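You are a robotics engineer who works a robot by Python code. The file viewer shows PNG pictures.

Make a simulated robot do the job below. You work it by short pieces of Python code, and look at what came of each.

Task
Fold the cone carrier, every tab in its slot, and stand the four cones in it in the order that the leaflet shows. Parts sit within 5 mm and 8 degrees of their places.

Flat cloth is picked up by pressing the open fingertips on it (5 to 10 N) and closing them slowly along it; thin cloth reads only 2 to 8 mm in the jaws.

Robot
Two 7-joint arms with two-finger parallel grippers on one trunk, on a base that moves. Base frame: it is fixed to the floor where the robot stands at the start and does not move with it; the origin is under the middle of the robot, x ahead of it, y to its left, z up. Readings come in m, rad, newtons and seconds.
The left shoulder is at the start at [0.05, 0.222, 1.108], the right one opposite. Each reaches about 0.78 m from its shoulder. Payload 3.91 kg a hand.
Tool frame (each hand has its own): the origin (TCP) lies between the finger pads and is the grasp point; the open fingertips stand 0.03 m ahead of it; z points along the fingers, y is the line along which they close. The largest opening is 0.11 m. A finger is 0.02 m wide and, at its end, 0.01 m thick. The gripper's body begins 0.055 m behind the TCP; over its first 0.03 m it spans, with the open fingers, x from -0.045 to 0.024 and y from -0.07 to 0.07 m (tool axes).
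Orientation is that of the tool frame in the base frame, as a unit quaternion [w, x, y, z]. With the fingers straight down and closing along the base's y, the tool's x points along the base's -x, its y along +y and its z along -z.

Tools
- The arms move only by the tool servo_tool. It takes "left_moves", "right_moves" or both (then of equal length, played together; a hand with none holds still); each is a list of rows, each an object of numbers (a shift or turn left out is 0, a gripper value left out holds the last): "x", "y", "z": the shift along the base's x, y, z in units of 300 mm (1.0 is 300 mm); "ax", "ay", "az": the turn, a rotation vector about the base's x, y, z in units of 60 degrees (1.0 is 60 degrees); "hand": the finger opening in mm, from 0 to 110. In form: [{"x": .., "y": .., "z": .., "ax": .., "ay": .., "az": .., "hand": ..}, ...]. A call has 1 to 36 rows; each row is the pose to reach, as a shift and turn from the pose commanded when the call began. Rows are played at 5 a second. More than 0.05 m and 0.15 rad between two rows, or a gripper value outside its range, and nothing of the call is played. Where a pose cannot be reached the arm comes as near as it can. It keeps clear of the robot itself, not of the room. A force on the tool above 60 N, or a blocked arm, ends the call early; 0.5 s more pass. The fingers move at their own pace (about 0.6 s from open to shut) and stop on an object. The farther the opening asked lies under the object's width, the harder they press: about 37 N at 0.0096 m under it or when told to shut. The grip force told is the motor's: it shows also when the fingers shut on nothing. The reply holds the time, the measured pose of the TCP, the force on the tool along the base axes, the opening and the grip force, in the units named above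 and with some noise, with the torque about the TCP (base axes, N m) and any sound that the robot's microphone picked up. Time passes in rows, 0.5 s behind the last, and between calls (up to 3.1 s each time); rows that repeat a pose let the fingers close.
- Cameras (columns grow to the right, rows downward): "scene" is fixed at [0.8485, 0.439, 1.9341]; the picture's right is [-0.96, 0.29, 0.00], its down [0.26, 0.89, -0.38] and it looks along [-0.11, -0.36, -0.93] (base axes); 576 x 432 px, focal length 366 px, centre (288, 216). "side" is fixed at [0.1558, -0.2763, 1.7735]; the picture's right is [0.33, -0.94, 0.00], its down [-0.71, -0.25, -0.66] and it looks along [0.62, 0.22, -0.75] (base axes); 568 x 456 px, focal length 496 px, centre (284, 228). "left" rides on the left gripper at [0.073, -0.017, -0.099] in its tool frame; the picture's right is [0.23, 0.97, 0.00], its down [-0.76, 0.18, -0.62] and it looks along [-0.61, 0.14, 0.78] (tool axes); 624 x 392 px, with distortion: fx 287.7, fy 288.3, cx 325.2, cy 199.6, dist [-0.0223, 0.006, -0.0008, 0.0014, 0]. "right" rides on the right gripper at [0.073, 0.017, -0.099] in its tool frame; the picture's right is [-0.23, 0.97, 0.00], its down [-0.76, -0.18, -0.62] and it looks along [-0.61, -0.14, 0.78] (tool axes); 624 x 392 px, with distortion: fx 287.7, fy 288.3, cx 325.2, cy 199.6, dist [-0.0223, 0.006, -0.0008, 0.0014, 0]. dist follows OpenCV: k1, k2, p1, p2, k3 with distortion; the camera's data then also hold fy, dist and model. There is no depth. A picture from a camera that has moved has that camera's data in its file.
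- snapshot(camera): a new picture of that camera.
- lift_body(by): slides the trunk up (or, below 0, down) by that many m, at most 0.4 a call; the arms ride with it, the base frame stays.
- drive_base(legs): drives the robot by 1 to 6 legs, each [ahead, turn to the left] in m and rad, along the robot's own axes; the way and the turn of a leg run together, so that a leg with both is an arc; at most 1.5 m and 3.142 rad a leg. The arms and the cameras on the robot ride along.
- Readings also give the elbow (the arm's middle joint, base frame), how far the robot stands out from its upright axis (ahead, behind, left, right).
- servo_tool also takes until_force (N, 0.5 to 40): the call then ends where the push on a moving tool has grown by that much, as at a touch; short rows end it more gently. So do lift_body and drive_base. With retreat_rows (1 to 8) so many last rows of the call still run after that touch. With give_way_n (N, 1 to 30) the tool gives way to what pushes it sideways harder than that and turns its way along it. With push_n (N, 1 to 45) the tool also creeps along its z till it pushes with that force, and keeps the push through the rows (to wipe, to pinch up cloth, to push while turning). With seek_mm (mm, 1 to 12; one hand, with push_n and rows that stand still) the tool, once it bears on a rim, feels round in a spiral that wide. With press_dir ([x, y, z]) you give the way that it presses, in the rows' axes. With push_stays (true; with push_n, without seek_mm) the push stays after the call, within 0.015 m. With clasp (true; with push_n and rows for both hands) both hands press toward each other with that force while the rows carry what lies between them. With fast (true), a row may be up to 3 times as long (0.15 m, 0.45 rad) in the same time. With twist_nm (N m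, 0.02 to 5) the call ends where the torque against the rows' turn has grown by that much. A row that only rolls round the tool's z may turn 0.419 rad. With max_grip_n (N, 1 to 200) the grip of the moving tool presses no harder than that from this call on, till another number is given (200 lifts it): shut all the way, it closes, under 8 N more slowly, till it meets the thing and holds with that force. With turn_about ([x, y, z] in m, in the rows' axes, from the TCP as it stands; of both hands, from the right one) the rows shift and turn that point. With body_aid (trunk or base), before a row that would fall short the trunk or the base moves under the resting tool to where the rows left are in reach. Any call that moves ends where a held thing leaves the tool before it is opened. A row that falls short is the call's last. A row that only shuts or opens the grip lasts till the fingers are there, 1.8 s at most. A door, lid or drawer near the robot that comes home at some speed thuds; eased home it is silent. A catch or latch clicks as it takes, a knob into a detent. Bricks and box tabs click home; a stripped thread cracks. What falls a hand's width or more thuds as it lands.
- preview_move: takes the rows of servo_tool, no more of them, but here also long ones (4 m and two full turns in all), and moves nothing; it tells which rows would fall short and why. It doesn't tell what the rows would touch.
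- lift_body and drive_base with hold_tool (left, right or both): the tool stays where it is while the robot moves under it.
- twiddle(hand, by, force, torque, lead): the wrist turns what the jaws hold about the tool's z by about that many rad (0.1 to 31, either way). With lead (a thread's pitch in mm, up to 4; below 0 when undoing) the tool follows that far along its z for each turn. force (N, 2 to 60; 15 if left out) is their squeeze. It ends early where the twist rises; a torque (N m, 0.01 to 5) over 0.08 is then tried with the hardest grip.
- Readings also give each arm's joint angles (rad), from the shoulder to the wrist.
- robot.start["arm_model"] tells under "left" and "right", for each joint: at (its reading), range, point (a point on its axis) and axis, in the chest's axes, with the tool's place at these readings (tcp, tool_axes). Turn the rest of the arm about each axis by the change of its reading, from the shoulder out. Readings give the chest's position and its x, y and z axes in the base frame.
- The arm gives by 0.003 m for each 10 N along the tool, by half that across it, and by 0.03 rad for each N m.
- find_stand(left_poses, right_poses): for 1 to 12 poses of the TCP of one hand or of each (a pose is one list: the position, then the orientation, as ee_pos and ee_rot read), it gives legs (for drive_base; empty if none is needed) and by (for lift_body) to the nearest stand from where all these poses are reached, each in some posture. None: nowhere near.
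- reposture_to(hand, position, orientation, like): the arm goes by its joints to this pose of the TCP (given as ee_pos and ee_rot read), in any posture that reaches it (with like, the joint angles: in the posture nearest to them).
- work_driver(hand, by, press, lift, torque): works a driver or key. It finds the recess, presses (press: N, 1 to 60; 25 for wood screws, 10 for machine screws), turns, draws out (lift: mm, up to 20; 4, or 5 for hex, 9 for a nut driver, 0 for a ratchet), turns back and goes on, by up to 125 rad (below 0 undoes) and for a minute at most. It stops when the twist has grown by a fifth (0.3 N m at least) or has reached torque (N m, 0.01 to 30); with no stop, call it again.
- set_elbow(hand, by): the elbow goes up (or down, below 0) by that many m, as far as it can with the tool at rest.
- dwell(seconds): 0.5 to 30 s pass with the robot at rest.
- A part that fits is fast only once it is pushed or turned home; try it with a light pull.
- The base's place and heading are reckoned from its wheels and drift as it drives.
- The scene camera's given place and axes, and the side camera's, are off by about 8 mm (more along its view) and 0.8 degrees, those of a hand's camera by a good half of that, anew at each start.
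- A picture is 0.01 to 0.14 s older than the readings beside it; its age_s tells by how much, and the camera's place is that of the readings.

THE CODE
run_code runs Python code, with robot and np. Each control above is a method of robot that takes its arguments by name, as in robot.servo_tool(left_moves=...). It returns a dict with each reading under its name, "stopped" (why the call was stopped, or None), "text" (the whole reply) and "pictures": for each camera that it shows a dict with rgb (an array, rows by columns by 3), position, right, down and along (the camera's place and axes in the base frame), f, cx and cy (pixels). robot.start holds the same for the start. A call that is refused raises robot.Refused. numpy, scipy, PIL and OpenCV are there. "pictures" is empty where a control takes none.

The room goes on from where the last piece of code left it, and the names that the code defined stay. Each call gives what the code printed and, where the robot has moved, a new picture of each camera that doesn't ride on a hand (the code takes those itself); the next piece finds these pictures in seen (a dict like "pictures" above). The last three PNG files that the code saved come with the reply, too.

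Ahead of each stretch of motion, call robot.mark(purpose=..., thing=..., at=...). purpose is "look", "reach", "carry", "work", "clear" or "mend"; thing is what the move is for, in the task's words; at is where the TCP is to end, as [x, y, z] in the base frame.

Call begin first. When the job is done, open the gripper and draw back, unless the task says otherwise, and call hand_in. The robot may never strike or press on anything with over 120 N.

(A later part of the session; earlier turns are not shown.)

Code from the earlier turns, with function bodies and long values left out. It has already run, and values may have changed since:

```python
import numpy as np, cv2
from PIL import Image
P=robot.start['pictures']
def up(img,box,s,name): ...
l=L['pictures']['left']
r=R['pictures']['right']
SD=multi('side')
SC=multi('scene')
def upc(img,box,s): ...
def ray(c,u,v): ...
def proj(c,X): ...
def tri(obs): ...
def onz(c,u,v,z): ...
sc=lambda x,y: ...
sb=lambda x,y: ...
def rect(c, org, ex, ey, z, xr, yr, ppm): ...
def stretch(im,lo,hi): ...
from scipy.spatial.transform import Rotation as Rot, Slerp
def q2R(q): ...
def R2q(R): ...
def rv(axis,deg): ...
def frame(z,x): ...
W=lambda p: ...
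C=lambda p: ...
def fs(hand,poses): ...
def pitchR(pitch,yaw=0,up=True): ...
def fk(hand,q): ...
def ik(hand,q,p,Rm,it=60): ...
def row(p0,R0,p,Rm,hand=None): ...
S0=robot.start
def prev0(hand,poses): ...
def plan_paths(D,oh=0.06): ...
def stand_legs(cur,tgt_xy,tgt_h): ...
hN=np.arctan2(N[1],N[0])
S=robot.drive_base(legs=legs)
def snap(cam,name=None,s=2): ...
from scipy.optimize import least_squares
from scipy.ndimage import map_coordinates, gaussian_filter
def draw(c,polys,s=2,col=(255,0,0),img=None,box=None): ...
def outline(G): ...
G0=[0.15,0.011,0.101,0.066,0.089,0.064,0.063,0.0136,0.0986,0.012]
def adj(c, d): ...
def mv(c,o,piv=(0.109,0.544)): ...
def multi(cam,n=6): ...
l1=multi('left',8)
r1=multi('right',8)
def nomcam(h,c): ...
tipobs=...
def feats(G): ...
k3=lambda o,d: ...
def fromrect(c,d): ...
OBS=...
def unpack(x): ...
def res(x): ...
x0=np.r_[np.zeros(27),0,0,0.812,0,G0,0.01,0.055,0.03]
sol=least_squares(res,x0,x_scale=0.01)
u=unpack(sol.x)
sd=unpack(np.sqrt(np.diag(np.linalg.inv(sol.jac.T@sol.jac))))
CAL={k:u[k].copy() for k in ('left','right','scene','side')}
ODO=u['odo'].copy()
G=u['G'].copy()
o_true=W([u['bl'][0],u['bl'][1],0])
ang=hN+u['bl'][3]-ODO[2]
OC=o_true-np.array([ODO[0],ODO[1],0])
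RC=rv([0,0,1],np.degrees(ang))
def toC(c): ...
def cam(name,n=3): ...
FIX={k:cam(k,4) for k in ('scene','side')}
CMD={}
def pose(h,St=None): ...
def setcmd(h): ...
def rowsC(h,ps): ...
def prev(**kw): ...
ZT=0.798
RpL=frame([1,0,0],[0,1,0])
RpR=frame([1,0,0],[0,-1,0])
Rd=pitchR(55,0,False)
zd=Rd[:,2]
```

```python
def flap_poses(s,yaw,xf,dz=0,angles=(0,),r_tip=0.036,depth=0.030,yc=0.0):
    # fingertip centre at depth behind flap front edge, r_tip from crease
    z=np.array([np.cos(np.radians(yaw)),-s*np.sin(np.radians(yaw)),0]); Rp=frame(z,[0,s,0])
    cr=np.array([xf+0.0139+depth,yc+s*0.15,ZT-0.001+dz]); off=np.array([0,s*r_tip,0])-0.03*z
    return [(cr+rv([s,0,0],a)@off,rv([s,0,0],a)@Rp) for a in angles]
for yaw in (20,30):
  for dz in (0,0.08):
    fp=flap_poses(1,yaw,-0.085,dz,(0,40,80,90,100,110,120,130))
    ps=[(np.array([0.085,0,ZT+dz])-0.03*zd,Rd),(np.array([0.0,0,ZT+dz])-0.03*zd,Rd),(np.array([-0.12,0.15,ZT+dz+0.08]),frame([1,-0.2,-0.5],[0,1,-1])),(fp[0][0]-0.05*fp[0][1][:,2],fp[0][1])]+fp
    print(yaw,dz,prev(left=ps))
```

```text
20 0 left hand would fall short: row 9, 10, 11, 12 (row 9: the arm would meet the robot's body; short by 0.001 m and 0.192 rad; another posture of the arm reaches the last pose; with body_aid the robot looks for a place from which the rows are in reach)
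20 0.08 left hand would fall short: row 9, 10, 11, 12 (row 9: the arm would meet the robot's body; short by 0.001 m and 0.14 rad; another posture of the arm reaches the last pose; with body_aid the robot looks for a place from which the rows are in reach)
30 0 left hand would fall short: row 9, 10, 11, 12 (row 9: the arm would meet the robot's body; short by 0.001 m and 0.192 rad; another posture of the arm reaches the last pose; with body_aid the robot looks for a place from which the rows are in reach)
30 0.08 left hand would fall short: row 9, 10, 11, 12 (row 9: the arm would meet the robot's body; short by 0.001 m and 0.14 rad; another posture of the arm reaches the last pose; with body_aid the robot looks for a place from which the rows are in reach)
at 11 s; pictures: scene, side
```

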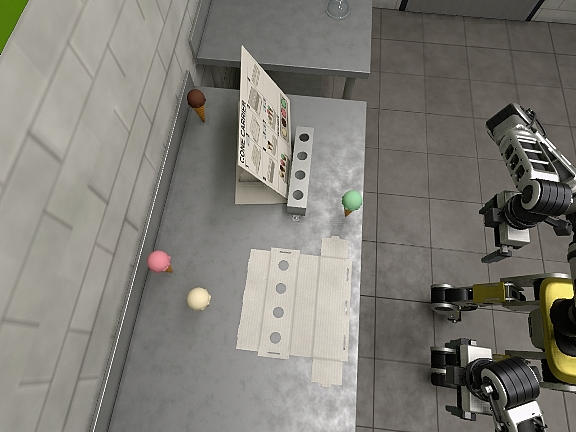

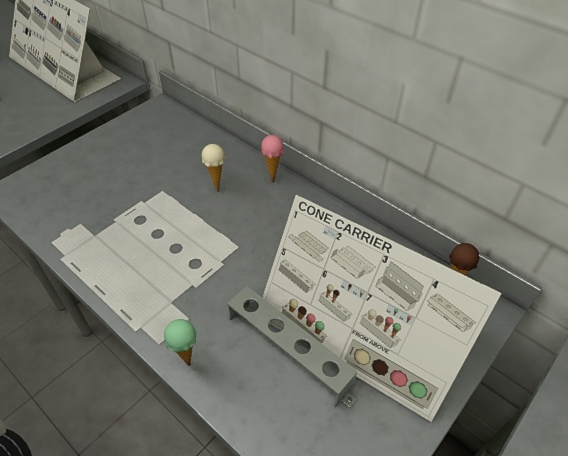

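```python
import re
def short(t): return t[:150] if 'fall' in t else t
def flipx(ps): return [(p,Rm@rv([0,0,1],180)) for p,Rm in ps]
for yaw in (0,20):
    fp=flipx(flap_poses(1,yaw,-0.085,0,(0,40,80,90,100,110,120,130)))
    ps=[(np.array([0.085,0,ZT])-0.03*zd,Rd),(np.array([0.0,0,ZT])-0.03*zd,Rd),(np.array([-0.12,0.15,ZT+0.08]),frame([1,-0.2,-0.5],[0,-1,-1])),(fp[0][0]-0.05*fp[0][1][:,2],fp[0][1])]+fp
    print('inside',yaw,short(prev(left=ps)))
for p in ([-0.1,0.15,0.85],[0.0,0.2,0.9],[0.1,0.2,0.9],[-0.1,0.25,0.85]):
  for pit in (0,25,45):
    R0=pitchR(pit); 
    ps=[(np.array([0.0,0,ZT+0.03]),Rd),(np.array(p),R0@rv([0,0,1],-90))]+[(np.array(p),R0@rv([0,0,1],a)) for a in (-30,-10,0,10,20,30,40,60,90)]
    print(p,pit,short(prev(left=ps)))
```

```text
inside 0 every row is in reach
inside 20 every row is in reach
[-0.1, 0.15, 0.85] 0 left hand would fall short: row 6 (row 6: the arm would meet the robot's body; short by 0.0 m and 3.979 rad; another posture of the arm reaches the la
[-0.1, 0.15, 0.85] 25 left hand would fall short: row 6, 7 (row 6: the arm would meet the robot's body; short by 0.001 m and 0.105 rad; another posture of the arm reaches t
[-0.1, 0.15, 0.85] 45 left hand would fall short: row 6 (row 6: the arm would meet the robot's body; short by 0.0 m and 0.07 rad; another posture of the arm reaches the las
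[0.0, 0.2, 0.9] 0 left hand would fall short: row 6 (row 6: the arm would meet the robot's body; short by 0.001 m and 0.14 rad; another posture of the arm reaches the l
[0.0, 0.2, 0.9] 25 every row is in reach
[0.0, 0.2, 0.9] 45 every row is in reach
[0.1, 0.2, 0.9] 0 left hand would fall short: row 6 (row 6: the arm is stretched; short by 0.002 m and 3.578 rad; another posture of the arm reaches the last pose; with
[0.1, 0.2, 0.9] 25 left hand would fall short: row 6 (row 6: the arm is stretched; short by 0.002 m and 3.648 rad; another posture of the arm reaches the last pose; with
[0.1, 0.2, 0.9] 45 left hand would fall short: row 6 (row 6: the arm is stretched; short by 0.003 m and 3.735 rad; another posture of the arm reaches the last pose; with
[-0.1, 0.25, 0.85] 0 every row is in reach
[-0.1, 0.25, 0.85] 25 every row is in reach
[-0.1, 0.25, 0.85] 45 every row is in reach
at 11 s; pictures: scene, side
```

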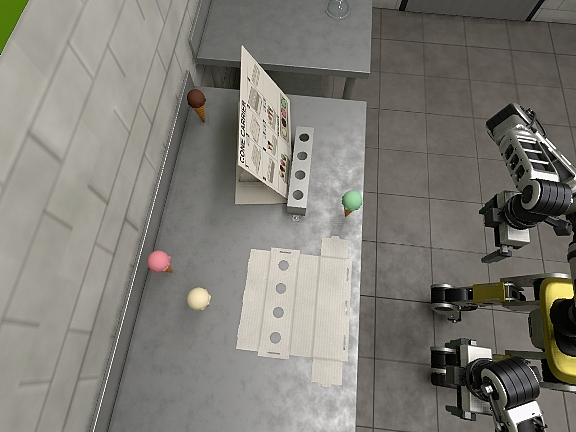

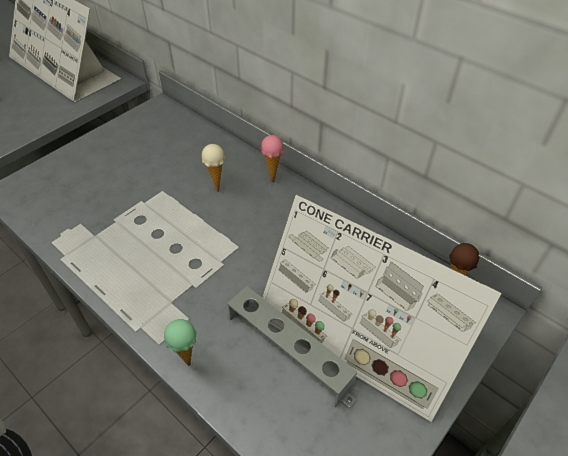

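```python
def rdist(A,B): return Rot.from_matrix(A@B.T).magnitude()
def path(h,wps,v=0.035,w=0.13,n=None,start=None,smooth=True,ease=True):
    """wps: (p,R,hand?) way points in the work frame -> evenly timed rows on a rounded path"""
    p0,R0=start or CMD[h]; Pw=[np.array(p0)]+[np.array(t[0],float) for t in wps]; Rw=[R0]+[t[1] for t in wps]
    H=[HAND[h]]
    for t in wps: H.append(t[2] if len(t)>2 and t[2] is not None else H[-1])
    d=[max(np.linalg.norm(Pw[i+1]-Pw[i])/v,rdist(Rw[i+1],Rw[i])/w,1e-3) for i in range(len(wps))]
    T=np.r_[0,np.cumsum(d)]
    n=n or max(1,int(np.ceil(T[-1]+(1.0 if ease else 0))))
    s=np.arange(1,n+1)/n
    if ease and n>=4:
        wt=np.ones(n); wt[0]=wt[-1]=0.5; s=np.cumsum(wt)/wt.sum()
    t=np.clip(s*T[-1],0,T[-1]); sl=Slerp(T,Rot.from_matrix(np.array(Rw))); Pw=np.array(Pw)
    if smooth and len(wps)>1:
        from scipy.interpolate import PchipInterpolator
        pp=PchipInterpolator(T,Pw)(t)
    else: pp=np.stack([np.interp(t,T,Pw[:,k]) for k in range(3)],1)
    return [(pp[i],sl(t[i]).as_matrix(),float(np.interp(t[i],T,H))) for i in range(n)]
HAND={'left':110.,'right':110.}
def show(St,hs=('left','right')):
    print('t',St['t'],'stopped',St['stopped'],{k:v for k,v in St.items() if 'sound' in k or 'heard' in k})
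    for h in hs:
        if h+'_ee_pos' not in St: continue
        p,Rm=pose(h,St)
        print(h,'p',p,'cmd',CMD[h][0],'rot err',round(np.degrees(rdist(Rm,CMD[h][1])),1),'F',RC.T@St[h+'_contact_force'],'M',RC.T@St[h+'_moment'],'gap',St[h+'_finger_gap'],St[h+'_gripper_force'],'q',St[h+'_joint angles'])
    known=('t:','left_','right_','trunk','robot x','stands','chest')
    for ln in St['text'].split('\n'):
        if not ln.startswith(known): print('  >>',ln)
def go(left=None,right=None,check=True,**kw):
    global S
    a={}
    if left and right:
        n=max(len(left),len(right)); left=left+[left[-1]]*(n-len(left)); right=right+[right[-1]]*(n-len(right))
    ps={h:v for h,v in (('left',left),('right',right)) if v}
    if check:
        t=prev(**ps)
        if 'every row is in reach' not in t or 'short' in t: print('NOT RUN:',t); return False
    S=robot.servo_tool(**{h+'_moves':rowsC(h,v) for h,v in ps.items()},**kw)
    for h,v in ps.items():
        if S['stopped'] or 'push_n' in kw or 'give_way_n' in kw:
            p,Rm=pose(h); CMD[h]=(p,v[-1][1] if rdist(Rm,v[-1][1])<0.03 else Rm)
        else: CMD[h]=(np.array(v[-1][0]),v[-1][1])
        if len(v[-1])>2 and v[-1][2] is not None: HAND[h]=v[-1][2]
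    show(S,tuple(ps)); return True
def mark(purpose,thing,p): robot.mark(purpose=purpose,thing=thing,at=[float(t) for t in W(p)])
tipoff=Rd@np.array([0.01,0,0.03])
pt=np.array([0.088,0,ZT])-tipoff
mark('reach','cone carrier blank',pt)
go(left=path('left',[(pt+[-0.03,0.02,0.12],Rd),(pt+[0,0,0.02],Rd)],v=0.04))
l2=cam('left')
ol=[[a,b,ZT] for a,b in outline(G)]
Image.fromarray(draw(l2,[ol],2)).save('a.png')
```

```text
t 13.8 stopped None {}
left p [ 0.0796 -0.0029  0.8484] cmd [0.079  0.     0.8483] rot err 0.2 F [ 0.0385 -0.0923  0.2   ] M [ 0.0077 -0.0185  0.03  ] gap 0.1101 0.1 q [1.468, 0.096, -1.78, 0.97, 1.038, -1.011, 1.148]
  >> left joints allow a turn about the tool's z of: [4.189, -2.618]
at 14 s; pictures: scene, side, a.png
```

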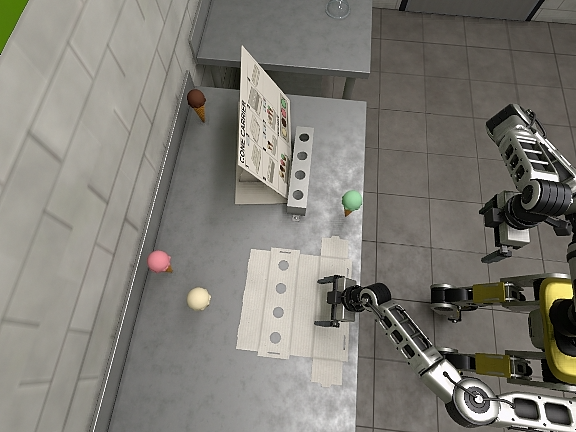

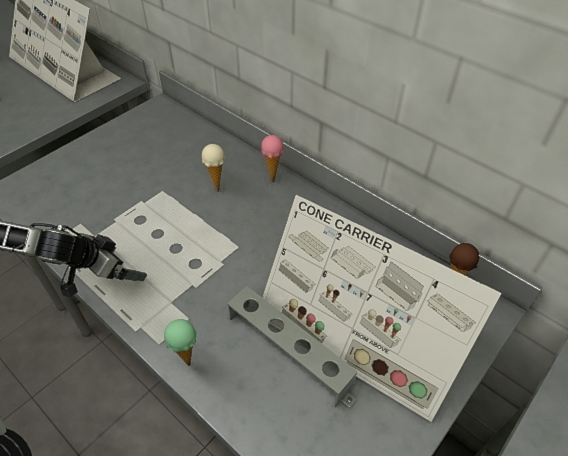

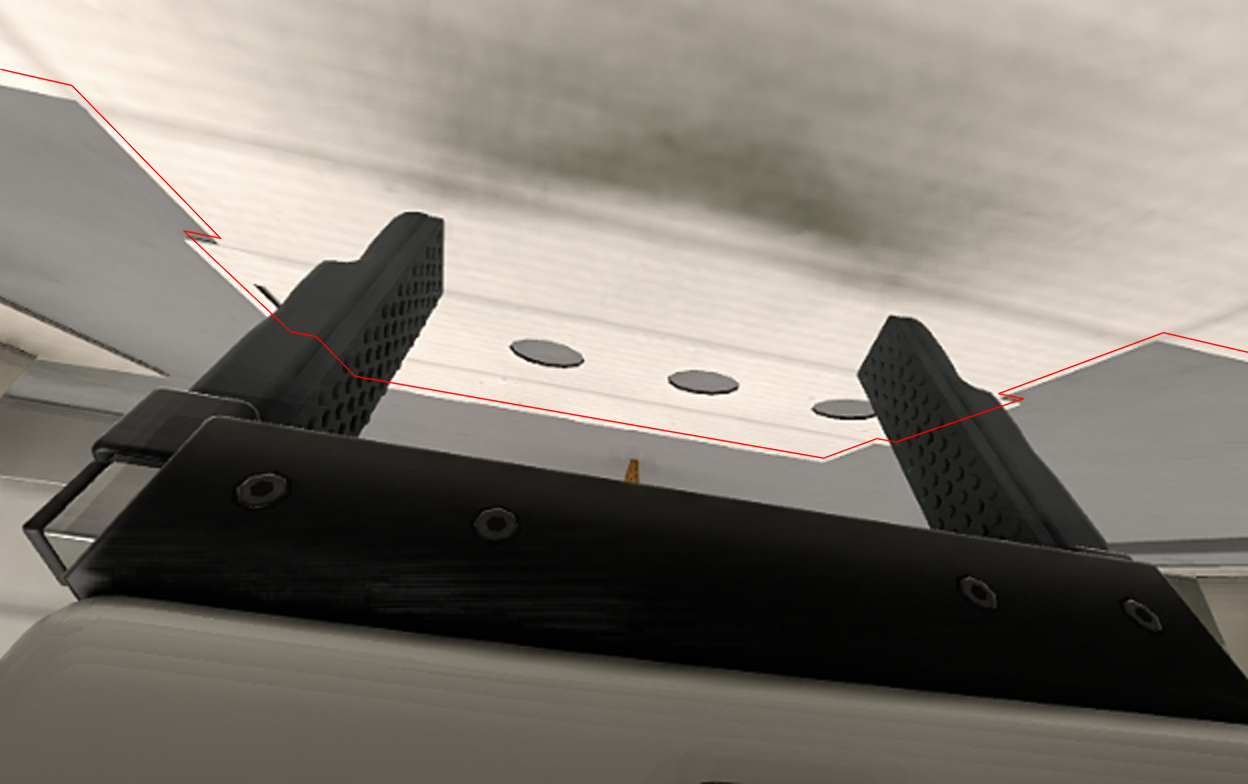

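```python
mark('reach','cone carrier blank',pt)
go(left=path('left',[(pt+[0,0,-0.008],Rd)],v=0.004,ease=False),until_force=3)
print('tip',pose('left')[0]+tipoff)
```

```text
t 15.5 stopped stopped in row 6 (left hand): the force on the tool changed by as much as was asked; the commanded pose now lies on the row's line, as far along as the tool got {}
left p [0.0802 0.0001 0.8331] cmd [0.0802 0.0001 0.8331] rot err 0.1 F [-0.4308  0.2539  0.7   ] M [ 0.0092  0.0038 -0.05  ] gap 0.1101 0.0 q [1.435, 0.096, -1.784, 0.956, 1.012, -0.986, 1.157]
  >> left joints allow a turn about the tool's z of: [4.189, -2.618]
  >> stopped in row 6 (left hand): the force on the tool changed by as much as was asked; the commanded pose now lies on the row's line, as far along as the tool got
tip [0.0892 0.0001 0.8028]
at 16 s; pictures: scene, side
```

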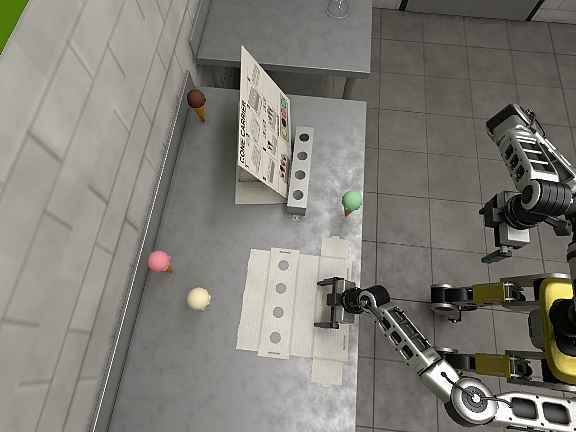

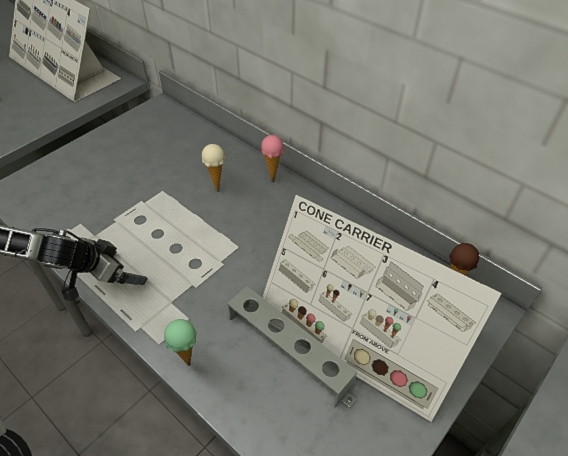

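```python
ZT=0.802
p0=CMD['left'][0]
mark('work','cone carrier blank',p0+[-0.085,0,0])
go(left=path('left',[(p0+[-0.085,0,0],Rd)],v=0.012),push_n=4,press_dir=[0,0,-1])
l3=cam('left')
ol=[[a-0.085,b,ZT] for a,b in outline(G)]
Image.fromarray(draw(l3,[ol],2)).save('a.png')
Image.fromarray(draw(cam('scene'),[ol],4,box=(230,210,420,410))).save('b.png')
```

```text
t 17.8 stopped None {}
left p [-0.0062  0.0001  0.8322] cmd [-0.0062  0.0001  0.8322] rot err 0.5 F [ 2.0154 -0.677   4.7   ] M [ 0.0069 -0.0946 -0.01  ] gap 0.1101 0.1 q [1.45, 0.262, -1.803, 1.459, 0.838, -1.171, 1.482]
  >> left joints allow a turn about the tool's z of: [4.712, -2.618]
at 18 s; pictures: scene, side, a.png, b.png
```

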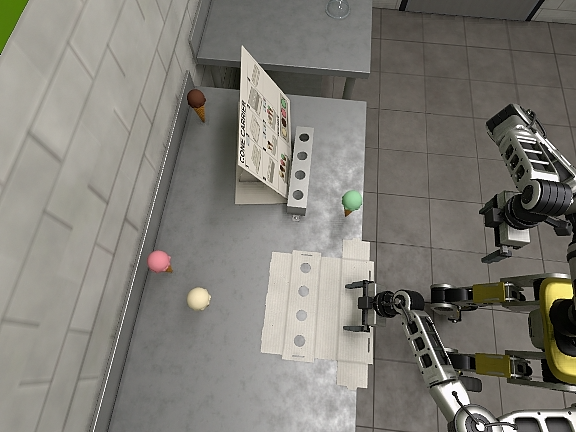

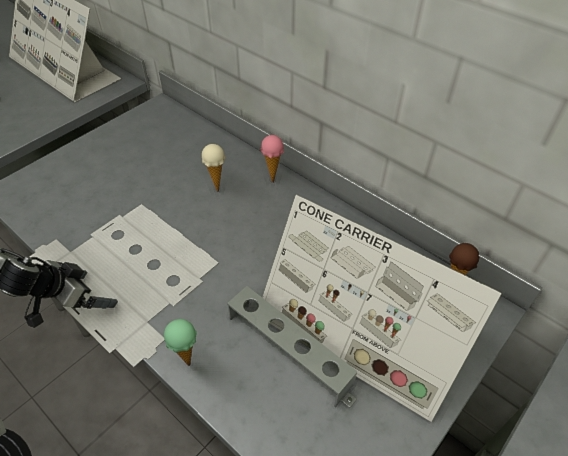

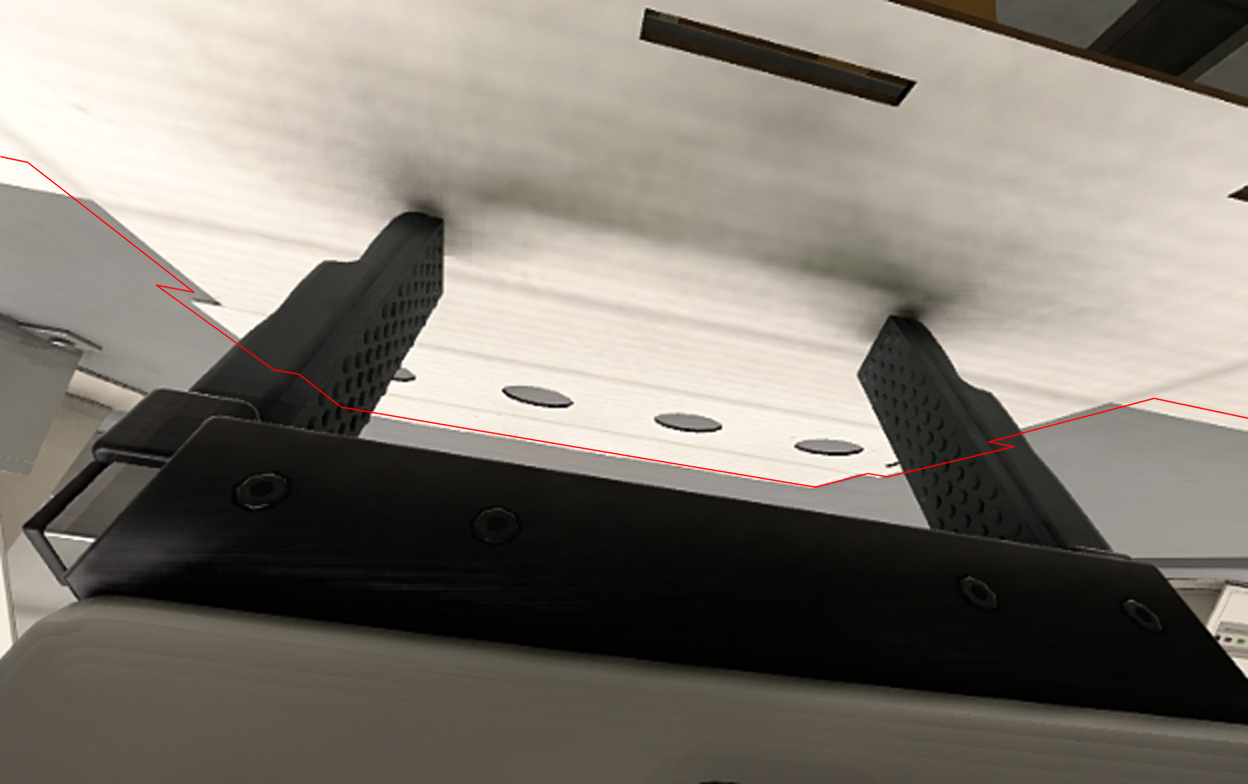

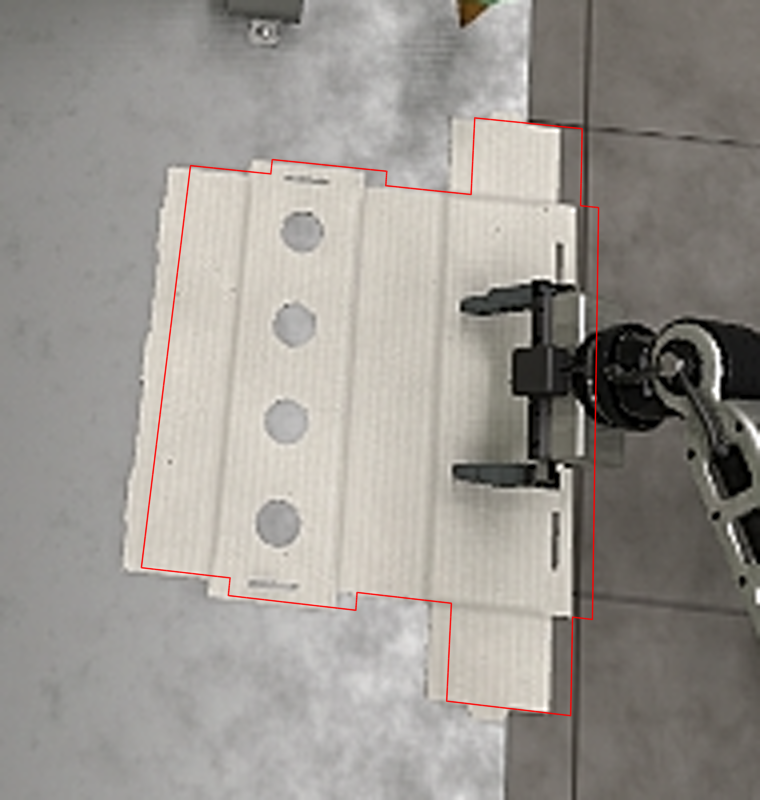

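```python
def edge_pts(c,segs,rng=4,step=0.008,mind=18,lo=110,inset=0.004):
    """segs: list of (A,B,inside point). returns (seg index, t, measured uv)"""
    g=c['rgb'].astype(float).mean(2); out=[]
    for i,(A,B,I) in enumerate(segs):
        A,B,I=map(np.array,(A,B,I)); Ln=np.linalg.norm(B-A)
        if Ln<2*inset+0.002: continue
        for t in np.linspace(inset/Ln,1-inset/Ln,max(2,int(Ln/step))):
            X=A+t*(B-A)
            if (X-c['position'])@c['along']<0.03: continue
            uv,uv2,ui=proj(c,[X,X+0.001*(B-A)/Ln,X+0.002*I]); d=uv2-uv; d/=np.linalg.norm(d); n=np.array([-d[1],d[0]])
            if n@(ui-uv)<0: n=-n
            if not(rng+3<uv[0]<g.shape[1]-rng-3 and rng+3<uv[1]<g.shape[0]-rng-3): continue
            s=np.arange(-rng-2,rng+2.01,0.25); pr=np.mean([map_coordinates(g,[uv[1]+s*n[1]+k*d[1]-.5,uv[0]+s*n[0]+k*d[0]-.5],order=1) for k in(-1,0,1)],0)
            gr=pr[4:]-pr[:-4]; ss=s[2:-2]; j=np.argmax(gr)
            if gr[j]<mind or j<3 or j>len(gr)-4 or pr[min(j+10,len(pr)-1)]<lo or pr[max(j-10,0)]<60: continue
            wv=np.clip(gr[max(0,j-4):j+5]-0.4*gr[j],0,None); s0=(wv@ss[max(0,j-4):j+5])/wv.sum()
            out.append((i,t,uv+s0*n))
    return out
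def edge_res(c,segs,E):
    if not E: return np.zeros(0)
    A=np.array([segs[i][0] for i,t,_ in E],float);B=np.array([segs[i][1] for i,t,_ in E],float);t=np.array([e[1] for e in E])[:,None];m=np.array([e[2] for e in E])
    X=A+t*(B-A); uv=proj(c,X); d=proj(c,X+0.01*(B-A))-uv; d/=np.linalg.norm(d,axis=1)[:,None]
    return (m-uv)[:,0]*-d[:,1]+(m-uv)[:,1]*d[:,0]
def flat_segs(G,b,z):
    o=outline(G); Rz=rv([0,0,1],np.degrees(b[2])); pp=[Rz@np.array([x,y,0])+[b[0],b[1],z] for x,y in o]; sg=[]
    for A,B in zip(pp[:-1],pp[1:]):
        if np.linalg.norm(B-A)<1e-6: continue
        d=(B-A)/np.linalg.norm(B-A); sg.append((A,B,np.array([d[1],-d[0],0])))
    return sg
sc2=cam('scene'); sd2=cam('side')
l1c=toC(adj(l1,CAL['left'])); r1c=toC(adj(r1,CAL['right']))
views=[('left',l1c,0),('right',r1c,0),('left',l2,0),('scene',FIX['scene'],0),('side',FIX['side'],0),('left',l3,1),('scene',sc2,1),('side',sd2,1)]
def up2(x): return dict(left=x[0:6],right=x[6:12],scene=x[12:18],side=x[18:24],b=[x[24:27],x[27:30]],z=x[30],G=x[31:41],pv=x[41:].reshape(-1,6))
def camv(u,i):
    h,c,k=views[i]; e=adj(c,u[h])
    return adj(e,u['pv'][i]) if h in('left','right') else e
x=np.r_[np.zeros(24),0,0,0,-0.068,0,0,0.802,G,np.zeros(6*len(views))]
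def res2(x,Es):
    u=up2(x); r_=[]
    for i,(h,c,k) in enumerate(views):
        r_.append(edge_res(camv(u,i),flat_segs(u['G'],u['b'][k],u['z']),Es[i])/0.8); r_.append(u['pv'][i]/np.r_[[0.0008]*3,[0.002]*3])
    for h in('left','right'):
        e=adj(adj(nomcam(h,l1),CAL[h]),u[h]); tips=[[x_*0.01,y_*0.0551,0.0297] for y_ in (-1,1) for x_ in (1,-1)]
        r_.append((proj(e,tips)-np.array(tipobs[h])).ravel()/1.0); r_.append((CAL[h]+u[h])/np.r_[[0.003]*3,[0.005]*3])
    for h in('scene','side'): r_.append(u[h]/np.r_[[0.008]*3,[0.008]*3])
    r_.append([(u['z']-0.802)/0.0007]); r_.append((u['G']-G)/0.002)
    return np.concatenate(r_)
for it,rg in enumerate((8,4,2.5)):
    u=up2(x); Es=[edge_pts(camv(u,i),flat_segs(u['G'],u['b'][k],u['z']),rng=rg*(1.5 if views[i][0]=='left' else 0.7)+1) for i,(h,c,k) in enumerate(views)]
    s_=least_squares(res2,x,args=(Es,),loss='soft_l1',x_scale=0.01,max_nfev=15); x=s_.x
u=up2(x); print([len(e) for e in Es],np.median(np.abs(s_.fun)))
for k in u: print(k,u[k])
Image.fromarray(draw(camv(u,5),[[s[0],s[1]] for s in flat_segs(u['G'],u['b'][1],u['z'])],2)).save('a.png')
```

```text
[93, 87, 79, 161, 183, 75, 157, 155] 0.15118529785915194
left [ 0.0001  0.0005 -0.0004  0.0024 -0.0005  0.0017]
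right [-0.0004 -0.0005  0.0005 -0.0023  0.0025 -0.0021]
scene [-0.0012 -0.0007  0.0018 -0.0006  0.0015  0.0004]
side [-0.004  -0.0018 -0.0002 -0.0001  0.0025 -0.0013]
b [array([ 0.0002,  0.0004, -0.0013]), array([-0.0695, -0.0004,  0.0075])]
z 0.8004672879789506
G [0.1496 0.011  0.1001 0.0651 0.0916 0.0641 0.0639 0.0138 0.0994 0.012 ]
pv [[-0.0001  0.0007  0.0001 -0.0025  0.0002 -0.001 ]
 [ 0.0001  0.0001 -0.     -0.0006  0.0003 -0.0002]
 [ 0.0003 -0.0002 -0.0013  0.0009  0.0003  0.0006]
 [ 0.      0.     -0.      0.      0.     -0.    ]
 [ 0.     -0.      0.      0.     -0.     -0.    ]
 [-0.0004  0.0006 -0.      0.0011 -0.0003  0.0003]
 [ 0.      0.      0.      0.      0.      0.    ]
 [ 0.      0.      0.      0.      0.      0.    ]]
at 18 s; pictures: a.png
```

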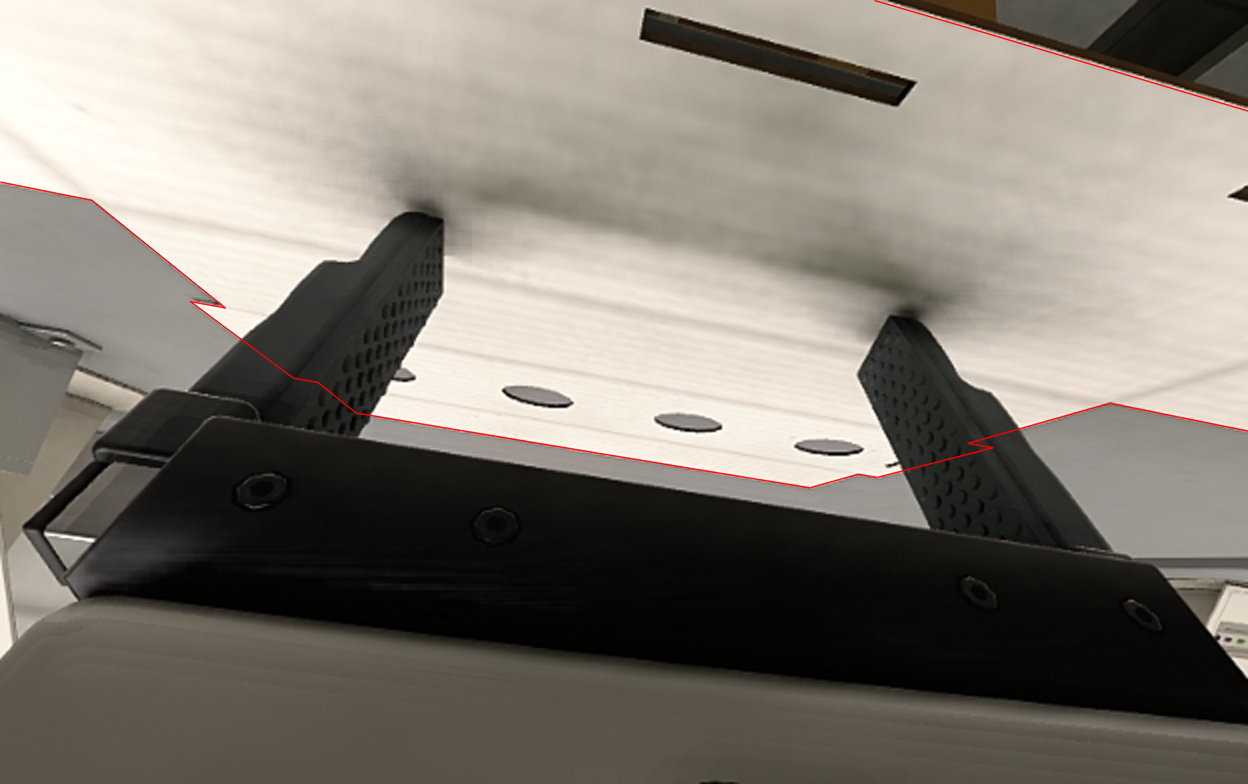

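```python
CAL2={k:u[k].copy() for k in ('left','right','scene','side')}; G=u['G'].copy(); ZT=0.801
def cam(name,n=3):
    c=adj(multi(name,n),CAL[name])
    if name in('scene','side'): c=mv(c,-ODO)
    return adj(toC(c),CAL2[name])
RiL=frame([1,0,0],[0,-1,0]); RiR=frame([1,0,0],[0,1,0])
p0=CMD['left'][0]; XF=-0.0825
preL=np.array([XF+0.0138-0.025-0.03,0.188,ZT+0.001])
a=[(p0+[-0.0065,0,-0.0005],Rd,110),(p0+[-0.013,0,-0.0005],Rd,110),(p0+[-0.013,0,-0.0005],Rd,110),(p0+[-0.013,0,0.008],Rd,110)]
mark('work','cone carrier blank',a[1][0])
go(left=a)
mark('reach','left end flap',preL)
Rm=Slerp([0,1],Rot.from_matrix([Rd,RiL]))
b=path('left',[(p0+[-0.04,0.03,0.04],Rm(0.15).as_matrix(),90),(np.array([-0.125,0.14,0.85]),Rm(0.7).as_matrix(),45),(preL,RiL,26)],w=0.135)
go(left=b)
l4=cam('left'); Image.fromarray(draw(l4,[[s[0],s[1]] for s in flat_segs(G,[XF,0,0.0075],ZT)],2)).save('a.png')
```

```text
t 19.1 stopped None {}
left p [-0.02    0.0015  0.8376] cmd [-0.0192  0.0001  0.8402] rot err 0.1 F [0.7231 0.0846 0.6   ] M [-0.0038  0.0092 -0.02  ] gap 0.1101 0.0 q [1.457, 0.288, -1.794, 1.534, 0.834, -1.211, 1.51]
  >> left joints allow a turn about the tool's z of: [4.887, -2.618]
t 23.1 stopped None {}
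left p [-0.1245  0.1847  0.8019] cmd [-0.1237  0.188   0.802 ] rot err 1.4 F [-0.0231  0.3154 -0.1   ] M [ 0.0038 -0.0092  0.    ] gap 0.0259 0.1 q [-0.374, 0.04, -0.08, 1.948, -1.471, -0.12, 3.03]
  >> left hand out of reach, approached as far as the arm can: row 15 (row 15: the arm would meet the robot's body; short by 0.003 m and 0.017 rad)
  >> left joints allow a turn about the tool's z of: [6.283, -0.698]
at 23 s; pictures: scene, side, a.png
```

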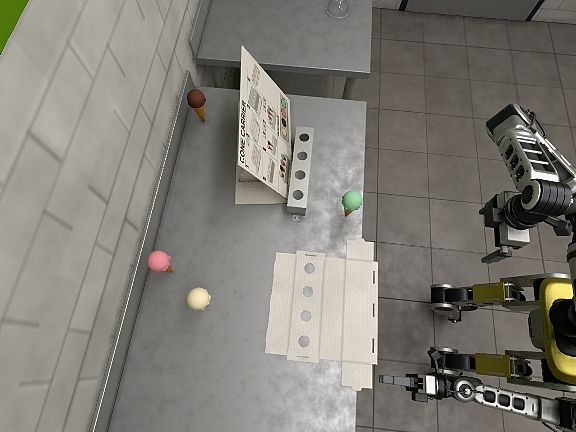

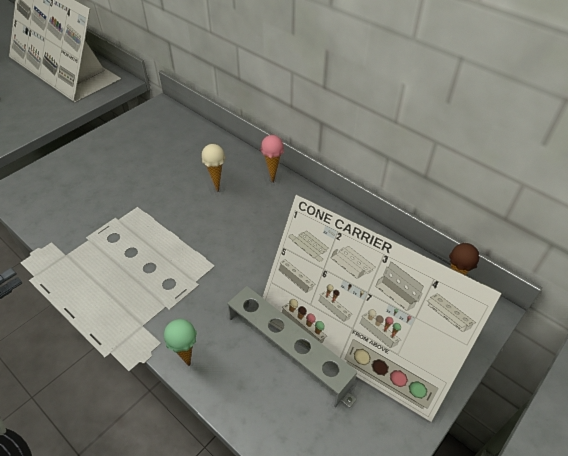

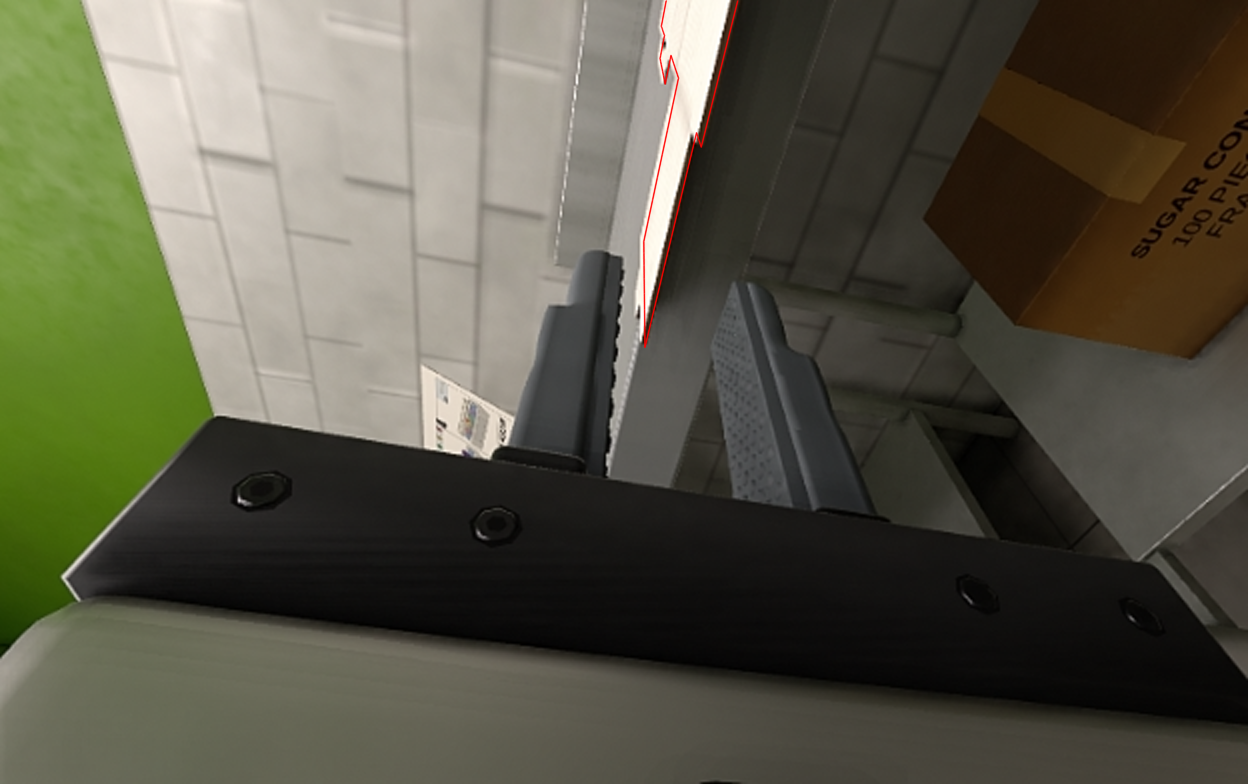

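```python
def fkC(h,St=None):
    St=St or S
    t,Rt,P_,_=fk(h,St[h+'_joint angles']); A=np.array(St['chest axes']).T
    return C(A@t+St['chest position']),RC.T@A@Rt
def chest(p,Rm):
    A=np.array(S['chest axes']).T
    return A.T@(W(p)-S['chest position']),A.T@RC@Rm
print(fkC('left'),pose('left'),S['chest position'])
CMD['left']=pose('left')
sc3=cam('scene'); sd3=cam('side')
def fit_flat(cs,b0,z=None):
    b=np.array(b0,float)
    for rg in (4,2.5):
        Es=[edge_pts(c,flat_segs(G,b,ZT),rng=rg) for c in cs]
        b=least_squares(lambda b:np.concatenate([edge_res(c,flat_segs(G,b,ZT),E) for c,E in zip(cs,Es)]),b,loss='soft_l1',f_scale=0.5,x_scale=0.01).x
    return b
print(fit_flat([sc3],[XF,0,0.007]),fit_flat([sd3],[XF,0,0.007])); B=fit_flat([sc3,sd3],[XF,0,0.007])
def bl(p): return rv([0,0,1],np.degrees(B[2]))@np.array(p,float)+[B[0],B[1],0]
RB=rv([0,0,1],np.degrees(B[2]))
def flapP(s,a,r=0.038,back=0.0,dz=0.0,depth=0.029):
    Rr=rv([s,0,0],a); R0=RiL if s>0 else RiR
    return bl(np.array([0.0138+depth-0.03-back,s*0.1496,ZT+dz])+Rr@[0,s*r,0]),RB@Rr@R0
print(prev(left=[flapP(1,0,back=0.03),flapP(1,0)]+[flapP(1,a) for a in range(8,130,8)]))
preR=flapP(-1,0,back=0.054)
Rm=Slerp([0,1],Rot.from_matrix([CMD['right'][1],preR[1]]))
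wpR=[(np.array([-0.17,-0.19,0.97]),Rm(0.5).as_matrix(),70),(preR[0],preR[1],26)]
pr=path('right',wpR,v=0.04,w=0.14); print(len(pr))
print(prev(right=pr+[flapP(-1,0)]+[flapP(-1,a) for a in range(16,130,16)]))
q=[0,0.15,-0.2,1.8,0,-0.3,1.6]
for a in (0,40,80,120):
    q,e,ea,P_=ik('right',q,*chest(*flapP(-1,a))); print(q.round(2),e,ea,P_[3])
```

```text
(array([-0.1251,  0.1864,  0.801 ]), array([[-0.0091, -0.0095,  0.9999],
       [-0.9998,  0.0204, -0.0089],
       [-0.0203, -0.9997, -0.0097]])) (array([-0.1245,  0.1847,  0.8019]), array([[-0.0111, -0.0089,  0.9999],
       [-0.9997,  0.0197, -0.0109],
       [-0.0196, -0.9998, -0.0091]])) [0.1102, 0.5476, 1.1068]
[-0.0822 -0.0004  0.0087] [-0.0825 -0.0013  0.0095]
every row is in reach
16
right hand would fall short: row 14, 15, 16, 17, 18, 19, 20, 21, 22, 23, 24, 25 (row 14: the arm would meet the robot's body; short by 0.009 m and 0.052 rad; another posture of the arm reaches the last pose; with body_aid the robot looks for a place from which the rows are in reach)
[-0.13 -0.12 -0.07  1.73 -0.12 -0.03  1.56] 1.382637991470136e-09 4.4462485115112147e-07 [ 0.0308 -0.185  -0.2954]
[-0.13 -0.1  -0.13  1.81 -0.52 -0.13  1.28] 1.1187743736938541e-08 3.8007099810277602e-06 [ 0.0317 -0.1907 -0.2961]
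[-0.09 -0.   -0.28  1.83 -0.96 -0.28  1.09] 2.8438460598559233e-07 8.781281211872889e-05 [ 0.041  -0.2157 -0.2981]
[ 0.02  0.19 -0.55  1.79 -1.16 -0.55  0.77] 3.450913974604088e-07 3.5100508924255466e-05 [ 0.0735 -0.2668 -0.294 ]
at 23 s; pictures: scene, side
```

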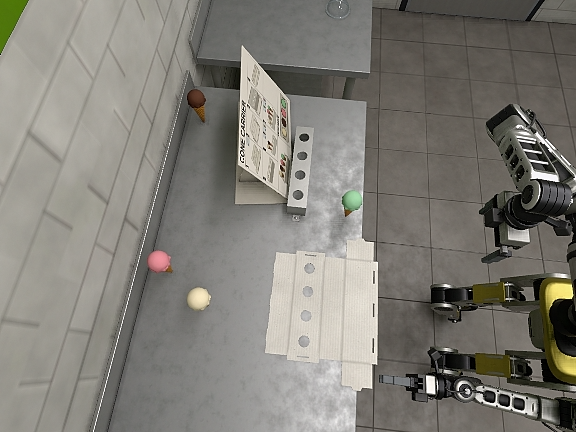

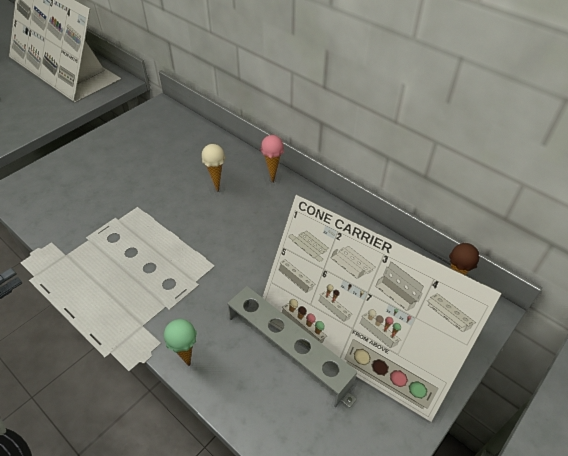

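```python
def ik_el(hand,q,p,Rm,j2):
    q=np.array(q,float)
    def f(qq):
        t,Rt,_,_=fk(hand,qq); return np.r_[p-t,0.3*Rot.from_matrix(Rm@Rt.T).as_rotvec(),0.1*(qq[1]-j2)]
    s=least_squares(f,q); return s.x,np.linalg.norm(s.fun)
for up_ in (0,0.06,0.10):
  for j2 in (0.1,0.25):
    out=[]
    q=[-0.1,0.15,-0.2,1.7,-0.6,-0.3,2.1]
    for ps in (flapP(-1,0,back=0.054),flapP(-1,0),flapP(-1,60),flapP(-1,120)):
        p,Rm=chest(*ps); q,e=ik_el('right',q,p-[0,0,up_],Rm,j2); out.append(q.round(2).tolist())
    print(up_,j2,*out,sep='\n    ')
```

```text
0
    0.1
    [-0.28, 0.1, -0.25, 1.88, -1.47, -0.22, 3.07]
    [-0.09, 0.1, -0.27, 1.73, -1.33, -0.23, 2.97]
    [-0.07, 0.1, -0.33, 1.83, -1.03, -0.33, 1.61]
    [-0.03, 0.1, -0.46, 1.79, -1.17, -0.46, 0.69]
0
    0.25
    [-0.23, 0.25, -0.38, 1.88, -1.42, -0.38, 3.13]
    [-0.04, 0.25, -0.42, 1.73, -1.32, -0.39, 3.1]
    [-0.01, 0.25, -0.47, 1.83, -1.1, -0.48, 1.81]
    [0.07, 0.25, -0.63, 1.79, -1.15, -0.62, 0.83]
0.06
    0.1
    [-0.25, 0.1, -0.27, 1.65, -2.22, -0.29, 3.84]
    [-0.07, 0.1, -0.29, 1.49, -2.1, -0.29, 3.77]
    [-0.07, 0.1, -0.34, 1.62, -1.68, -0.3, 2.28]
    [-0.02, 0.1, -0.48, 1.58, -1.61, -0.44, 1.18]
0.06
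    0.25
    [-0.19, 0.25, -0.43, 1.65, -1.88, -0.44, 3.63]
    [-0.0, 0.25, -0.48, 1.49, -1.77, -0.45, 3.61]
    [-0.0, 0.25, -0.52, 1.62, -1.51, -0.47, 2.27]
    [0.08, 0.25, -0.68, 1.58, -1.44, -0.62, 1.19]
0.1
    0.1
    [-0.2, 0.1, -0.29, 1.47, 0.69, 0.4, 0.96]
    [-0.02, 0.1, -0.33, 1.3, 0.78, 0.4, 0.92]
    [-0.04, 0.1, -0.37, 1.45, 1.1, 0.36, -0.47]
    [0.01, 0.1, -0.51, 1.41, 1.28, 0.49, -1.66]
0.1
    0.25
    [-0.14, 0.25, -0.48, 1.47, 1.08, 0.53, 0.72]
    [0.05, 0.25, -0.56, 1.3, 1.19, 0.55, 0.72]
    [0.03, 0.25, -0.58, 1.45, 1.4, 0.53, -0.59]
    [0.12, 0.25, -0.76, 1.41, 1.54, 0.67, -1.72]
at 23 s; pictures: none, as the robot has not moved
```

```python
for up_ in (-0.04,-0.07):
  for j2 in (0.15,0.3):
    out=[]
    q=[-0.1,0.15,-0.2,1.7,-0.6,-0.3,2.1]
    for ps in (flapP(-1,0,back=0.054),flapP(-1,0),flapP(-1,60),flapP(-1,120)):
        p,Rm=chest(*ps); q,e=ik_el('right',q,p-[0,0,up_],Rm,j2); out.append(q.round(2).tolist())
    print(up_,j2,*out,sep='\n    ')
# later poses with the trunk 0.06 lower
for h,p,Rm in (('right',[0.018,-0.09,0.907],rv([0,1,0],90)@RpR),('left',[0.018,0.10,1.027],rv([0,1,0],90)@RpL),('left',[-0.01,0.10,1.027],rv([0,1,0],85)@RpL)):
    p,Rm=chest(np.array(p),Rm); q,e,ea,_=ik(h,[1.4,0.3,-1.5,0.8,1.5,-1.6,0],p+[0,0,0.06],Rm,200); print(h,q.round(2),e,ea)
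```

```text
-0.04
    0.15
    [-0.26, 0.15, -0.28, 2.02, -1.01, -0.31, 2.63]
    [-0.07, 0.15, -0.3, 1.86, -0.92, -0.33, 2.59]
    [-0.03, 0.15, -0.36, 1.95, -0.79, -0.46, 1.4]
    [0.02, 0.15, -0.51, 1.91, -0.95, -0.57, 0.5]
-0.04
    0.3
    [-0.21, 0.3, -0.4, 2.02, -1.11, -0.46, 2.84]
    [-0.02, 0.3, -0.44, 1.86, -1.02, -0.47, 2.83]
    [0.04, 0.3, -0.5, 1.95, -0.88, -0.59, 1.63]
    [0.13, 0.3, -0.66, 1.91, -0.96, -0.73, 0.68]
-0.07
    0.15
    [-0.25, 0.15, -0.28, 2.11, -0.77, -0.38, 2.37]
    [-0.06, 0.15, -0.3, 1.95, -0.7, -0.4, 2.36]
    [-0.0, 0.15, -0.36, 2.03, -0.65, -0.54, 1.25]
    [0.06, 0.15, -0.51, 1.99, -0.82, -0.64, 0.36]
-0.07
    0.3
    [-0.19, 0.3, -0.39, 2.11, -0.91, -0.5, 2.63]
    [-0.0, 0.3, -0.42, 1.95, -0.84, -0.52, 2.63]
    [0.07, 0.3, -0.49, 2.03, -0.74, -0.65, 1.48]
    [0.16, 0.3, -0.65, 1.99, -0.85, -0.78, 0.55]
right [ 1.65  0.03 -1.54  0.66  1.59 -1.66 -0.98] 2.8147652021445557e-10 6.11306826825383e-08
left [ 1.9   0.17 -1.62  0.66  1.77 -1.82 -1.02] 1.025863150322527e-09 2.4198276995841724e-07
left [ 1.95  0.34 -1.66  1.06  1.81 -1.71 -0.81] 1.1109897212041118e-09 2.459224963043977e-07
at 23 s; pictures: none, as the robot has not moved
```

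```python
mark('reach','right end flap',preR[0])
S=robot.lift_body(by=-0.06,hold_tool='left'); show(S); print(S['chest position'])
for h in ('left','right'): CMD[h]=pose(h)
qt,e=ik_el('right',[-0.2,0.25,-0.36,2.08,-0.9,-0.45,2.6],*chest(*preR),0.25); print(qt,e)
q0=np.array(S['right_joint angles']); A=np.array(S['chest axes']).T
for t in np.linspace(0,1,11):
    p,Rt,P_,_=fk('right',q0+(qt-q0)*t); print(round(t,1),C(A@(p+0.03*Rt[:,2])+S['chest position']),RC.T@A@Rt[:,2])
```

```text
t 24.8 stopped None {}
left p [-0.1252  0.1845  0.8019] cmd [-0.1245  0.1847  0.8019] rot err 0.2 F [ 0.2077 -0.2385  0.4   ] M [-0.0015 -0.0223  0.    ] gap 0.0259 0.1 q [-0.312, 0.335, -0.265, 2.15, -0.965, -0.468, 2.707]
right p [-0.2609 -0.1543  1.0727] cmd [-0.2608 -0.1533  1.1316] rot err 0.2 F [ 0.2077 -0.2385  0.6   ] M [-0.0062  0.0408  0.04  ] gap 0.1099 0.0 q [1.878, 0.646, -1.126, 1.986, -1.044, 2.011, -1.62]
[0.1106, 0.5481, 1.0472]
[-0.2228  0.25   -0.3506  2.0815 -0.9412 -0.4365  2.6255] 2.0463911096473442e-13
0.0 [-0.2604 -0.1526  1.0429] [-0.0018  0.0024 -1.    ]
0.1 [-0.2697 -0.0848  1.0137] [-0.158   0.2936 -0.9428]
0.2 [-0.282  -0.024   1.0071] [-0.3011  0.5616 -0.7707]
0.3 [-0.2863  0.0236  1.0199] [-0.3794  0.7779 -0.5009]
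0.4 [-0.2737  0.053   1.0431] [-0.3524  0.919  -0.1767]
0.5 [-0.2409  0.0605  1.0635] [-0.2035  0.969   0.1403]
0.6 [-0.1917  0.0452  1.0674] [0.0528 0.922  0.3837]
0.7 [-0.1366  0.0082  1.0437] [0.3705 0.783  0.4997]
0.8 [-0.091  -0.047   0.9875] [0.6817 0.5675 0.4617]
0.9 [-0.0715 -0.1148  0.9027] [0.9121 0.2997 0.2796]
1.0 [-0.0919 -0.1886  0.801 ] [ 1.      0.0091 -0.    ]
at 25 s; pictures: scene, side
```

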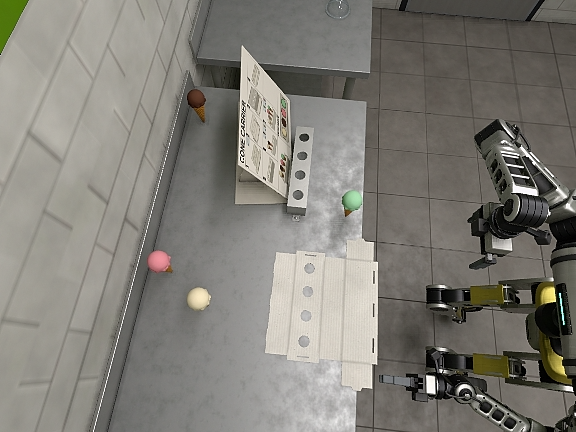

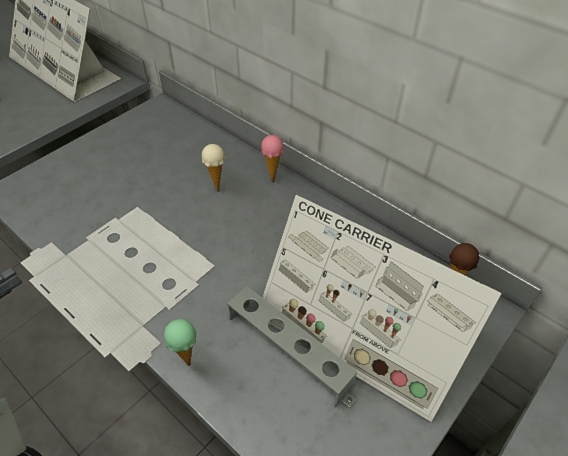

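```python
tR=flapP(-1,0,back=0.11,dz=0.015)
qt,e=ik_el('right',qt,*chest(*tR),0.3); print(qt,e)
for t in np.linspace(0.6,1,5):
    p,Rt,P_,_=fk('right',q0+(qt-q0)*t); print(round(t,1),C(A@(p+0.03*Rt[:,2])+S['chest position']))
mark('reach','right end flap',tR[0])
try:
    S=robot.reposture_to(hand='right',position=[float(v) for v in W(tR[0])],orientation=[float(v) for v in R2q(RC@tR[1])],like=[float(v) for v in qt])
    CMD['right']=tR; show(S)
except robot.Refused as e: print('refused',e)
```

```text
[-0.4081  0.3    -0.3608  2.2659 -1.0347 -0.4707  2.6774] 5.916615729777988e-14
0.6 [-0.2257  0.0452  1.0485]
0.7 [-0.1774  0.0088  1.0286]
0.8 [-0.1382 -0.046   0.979 ]
0.9 [-0.1242 -0.1142  0.904 ]
1.0 [-0.1479 -0.1891  0.816 ]
t 30.4 stopped None {}
left p [-0.124   0.1836  0.8027] cmd [-0.1252  0.1845  0.8019] rot err 0.0 F [-0.5 -0.1  0.4] M [ 0.0038 -0.0092  0.03  ] gap 0.0259 0.1 q [-0.311, 0.337, -0.265, 2.149, -0.965, -0.469, 2.707]
right p [-0.1784 -0.1888  0.8164] cmd [-0.1779 -0.1893  0.816 ] rot err 0.2 F [-0.0462 -0.6692  0.4   ] M [-0.0069 -0.0354  0.01  ] gap 0.1099 0.1 q [-0.173, 0.653, -0.686, 2.267, -1.105, -0.855, 2.993]
at 30 s; pictures: scene, side
```

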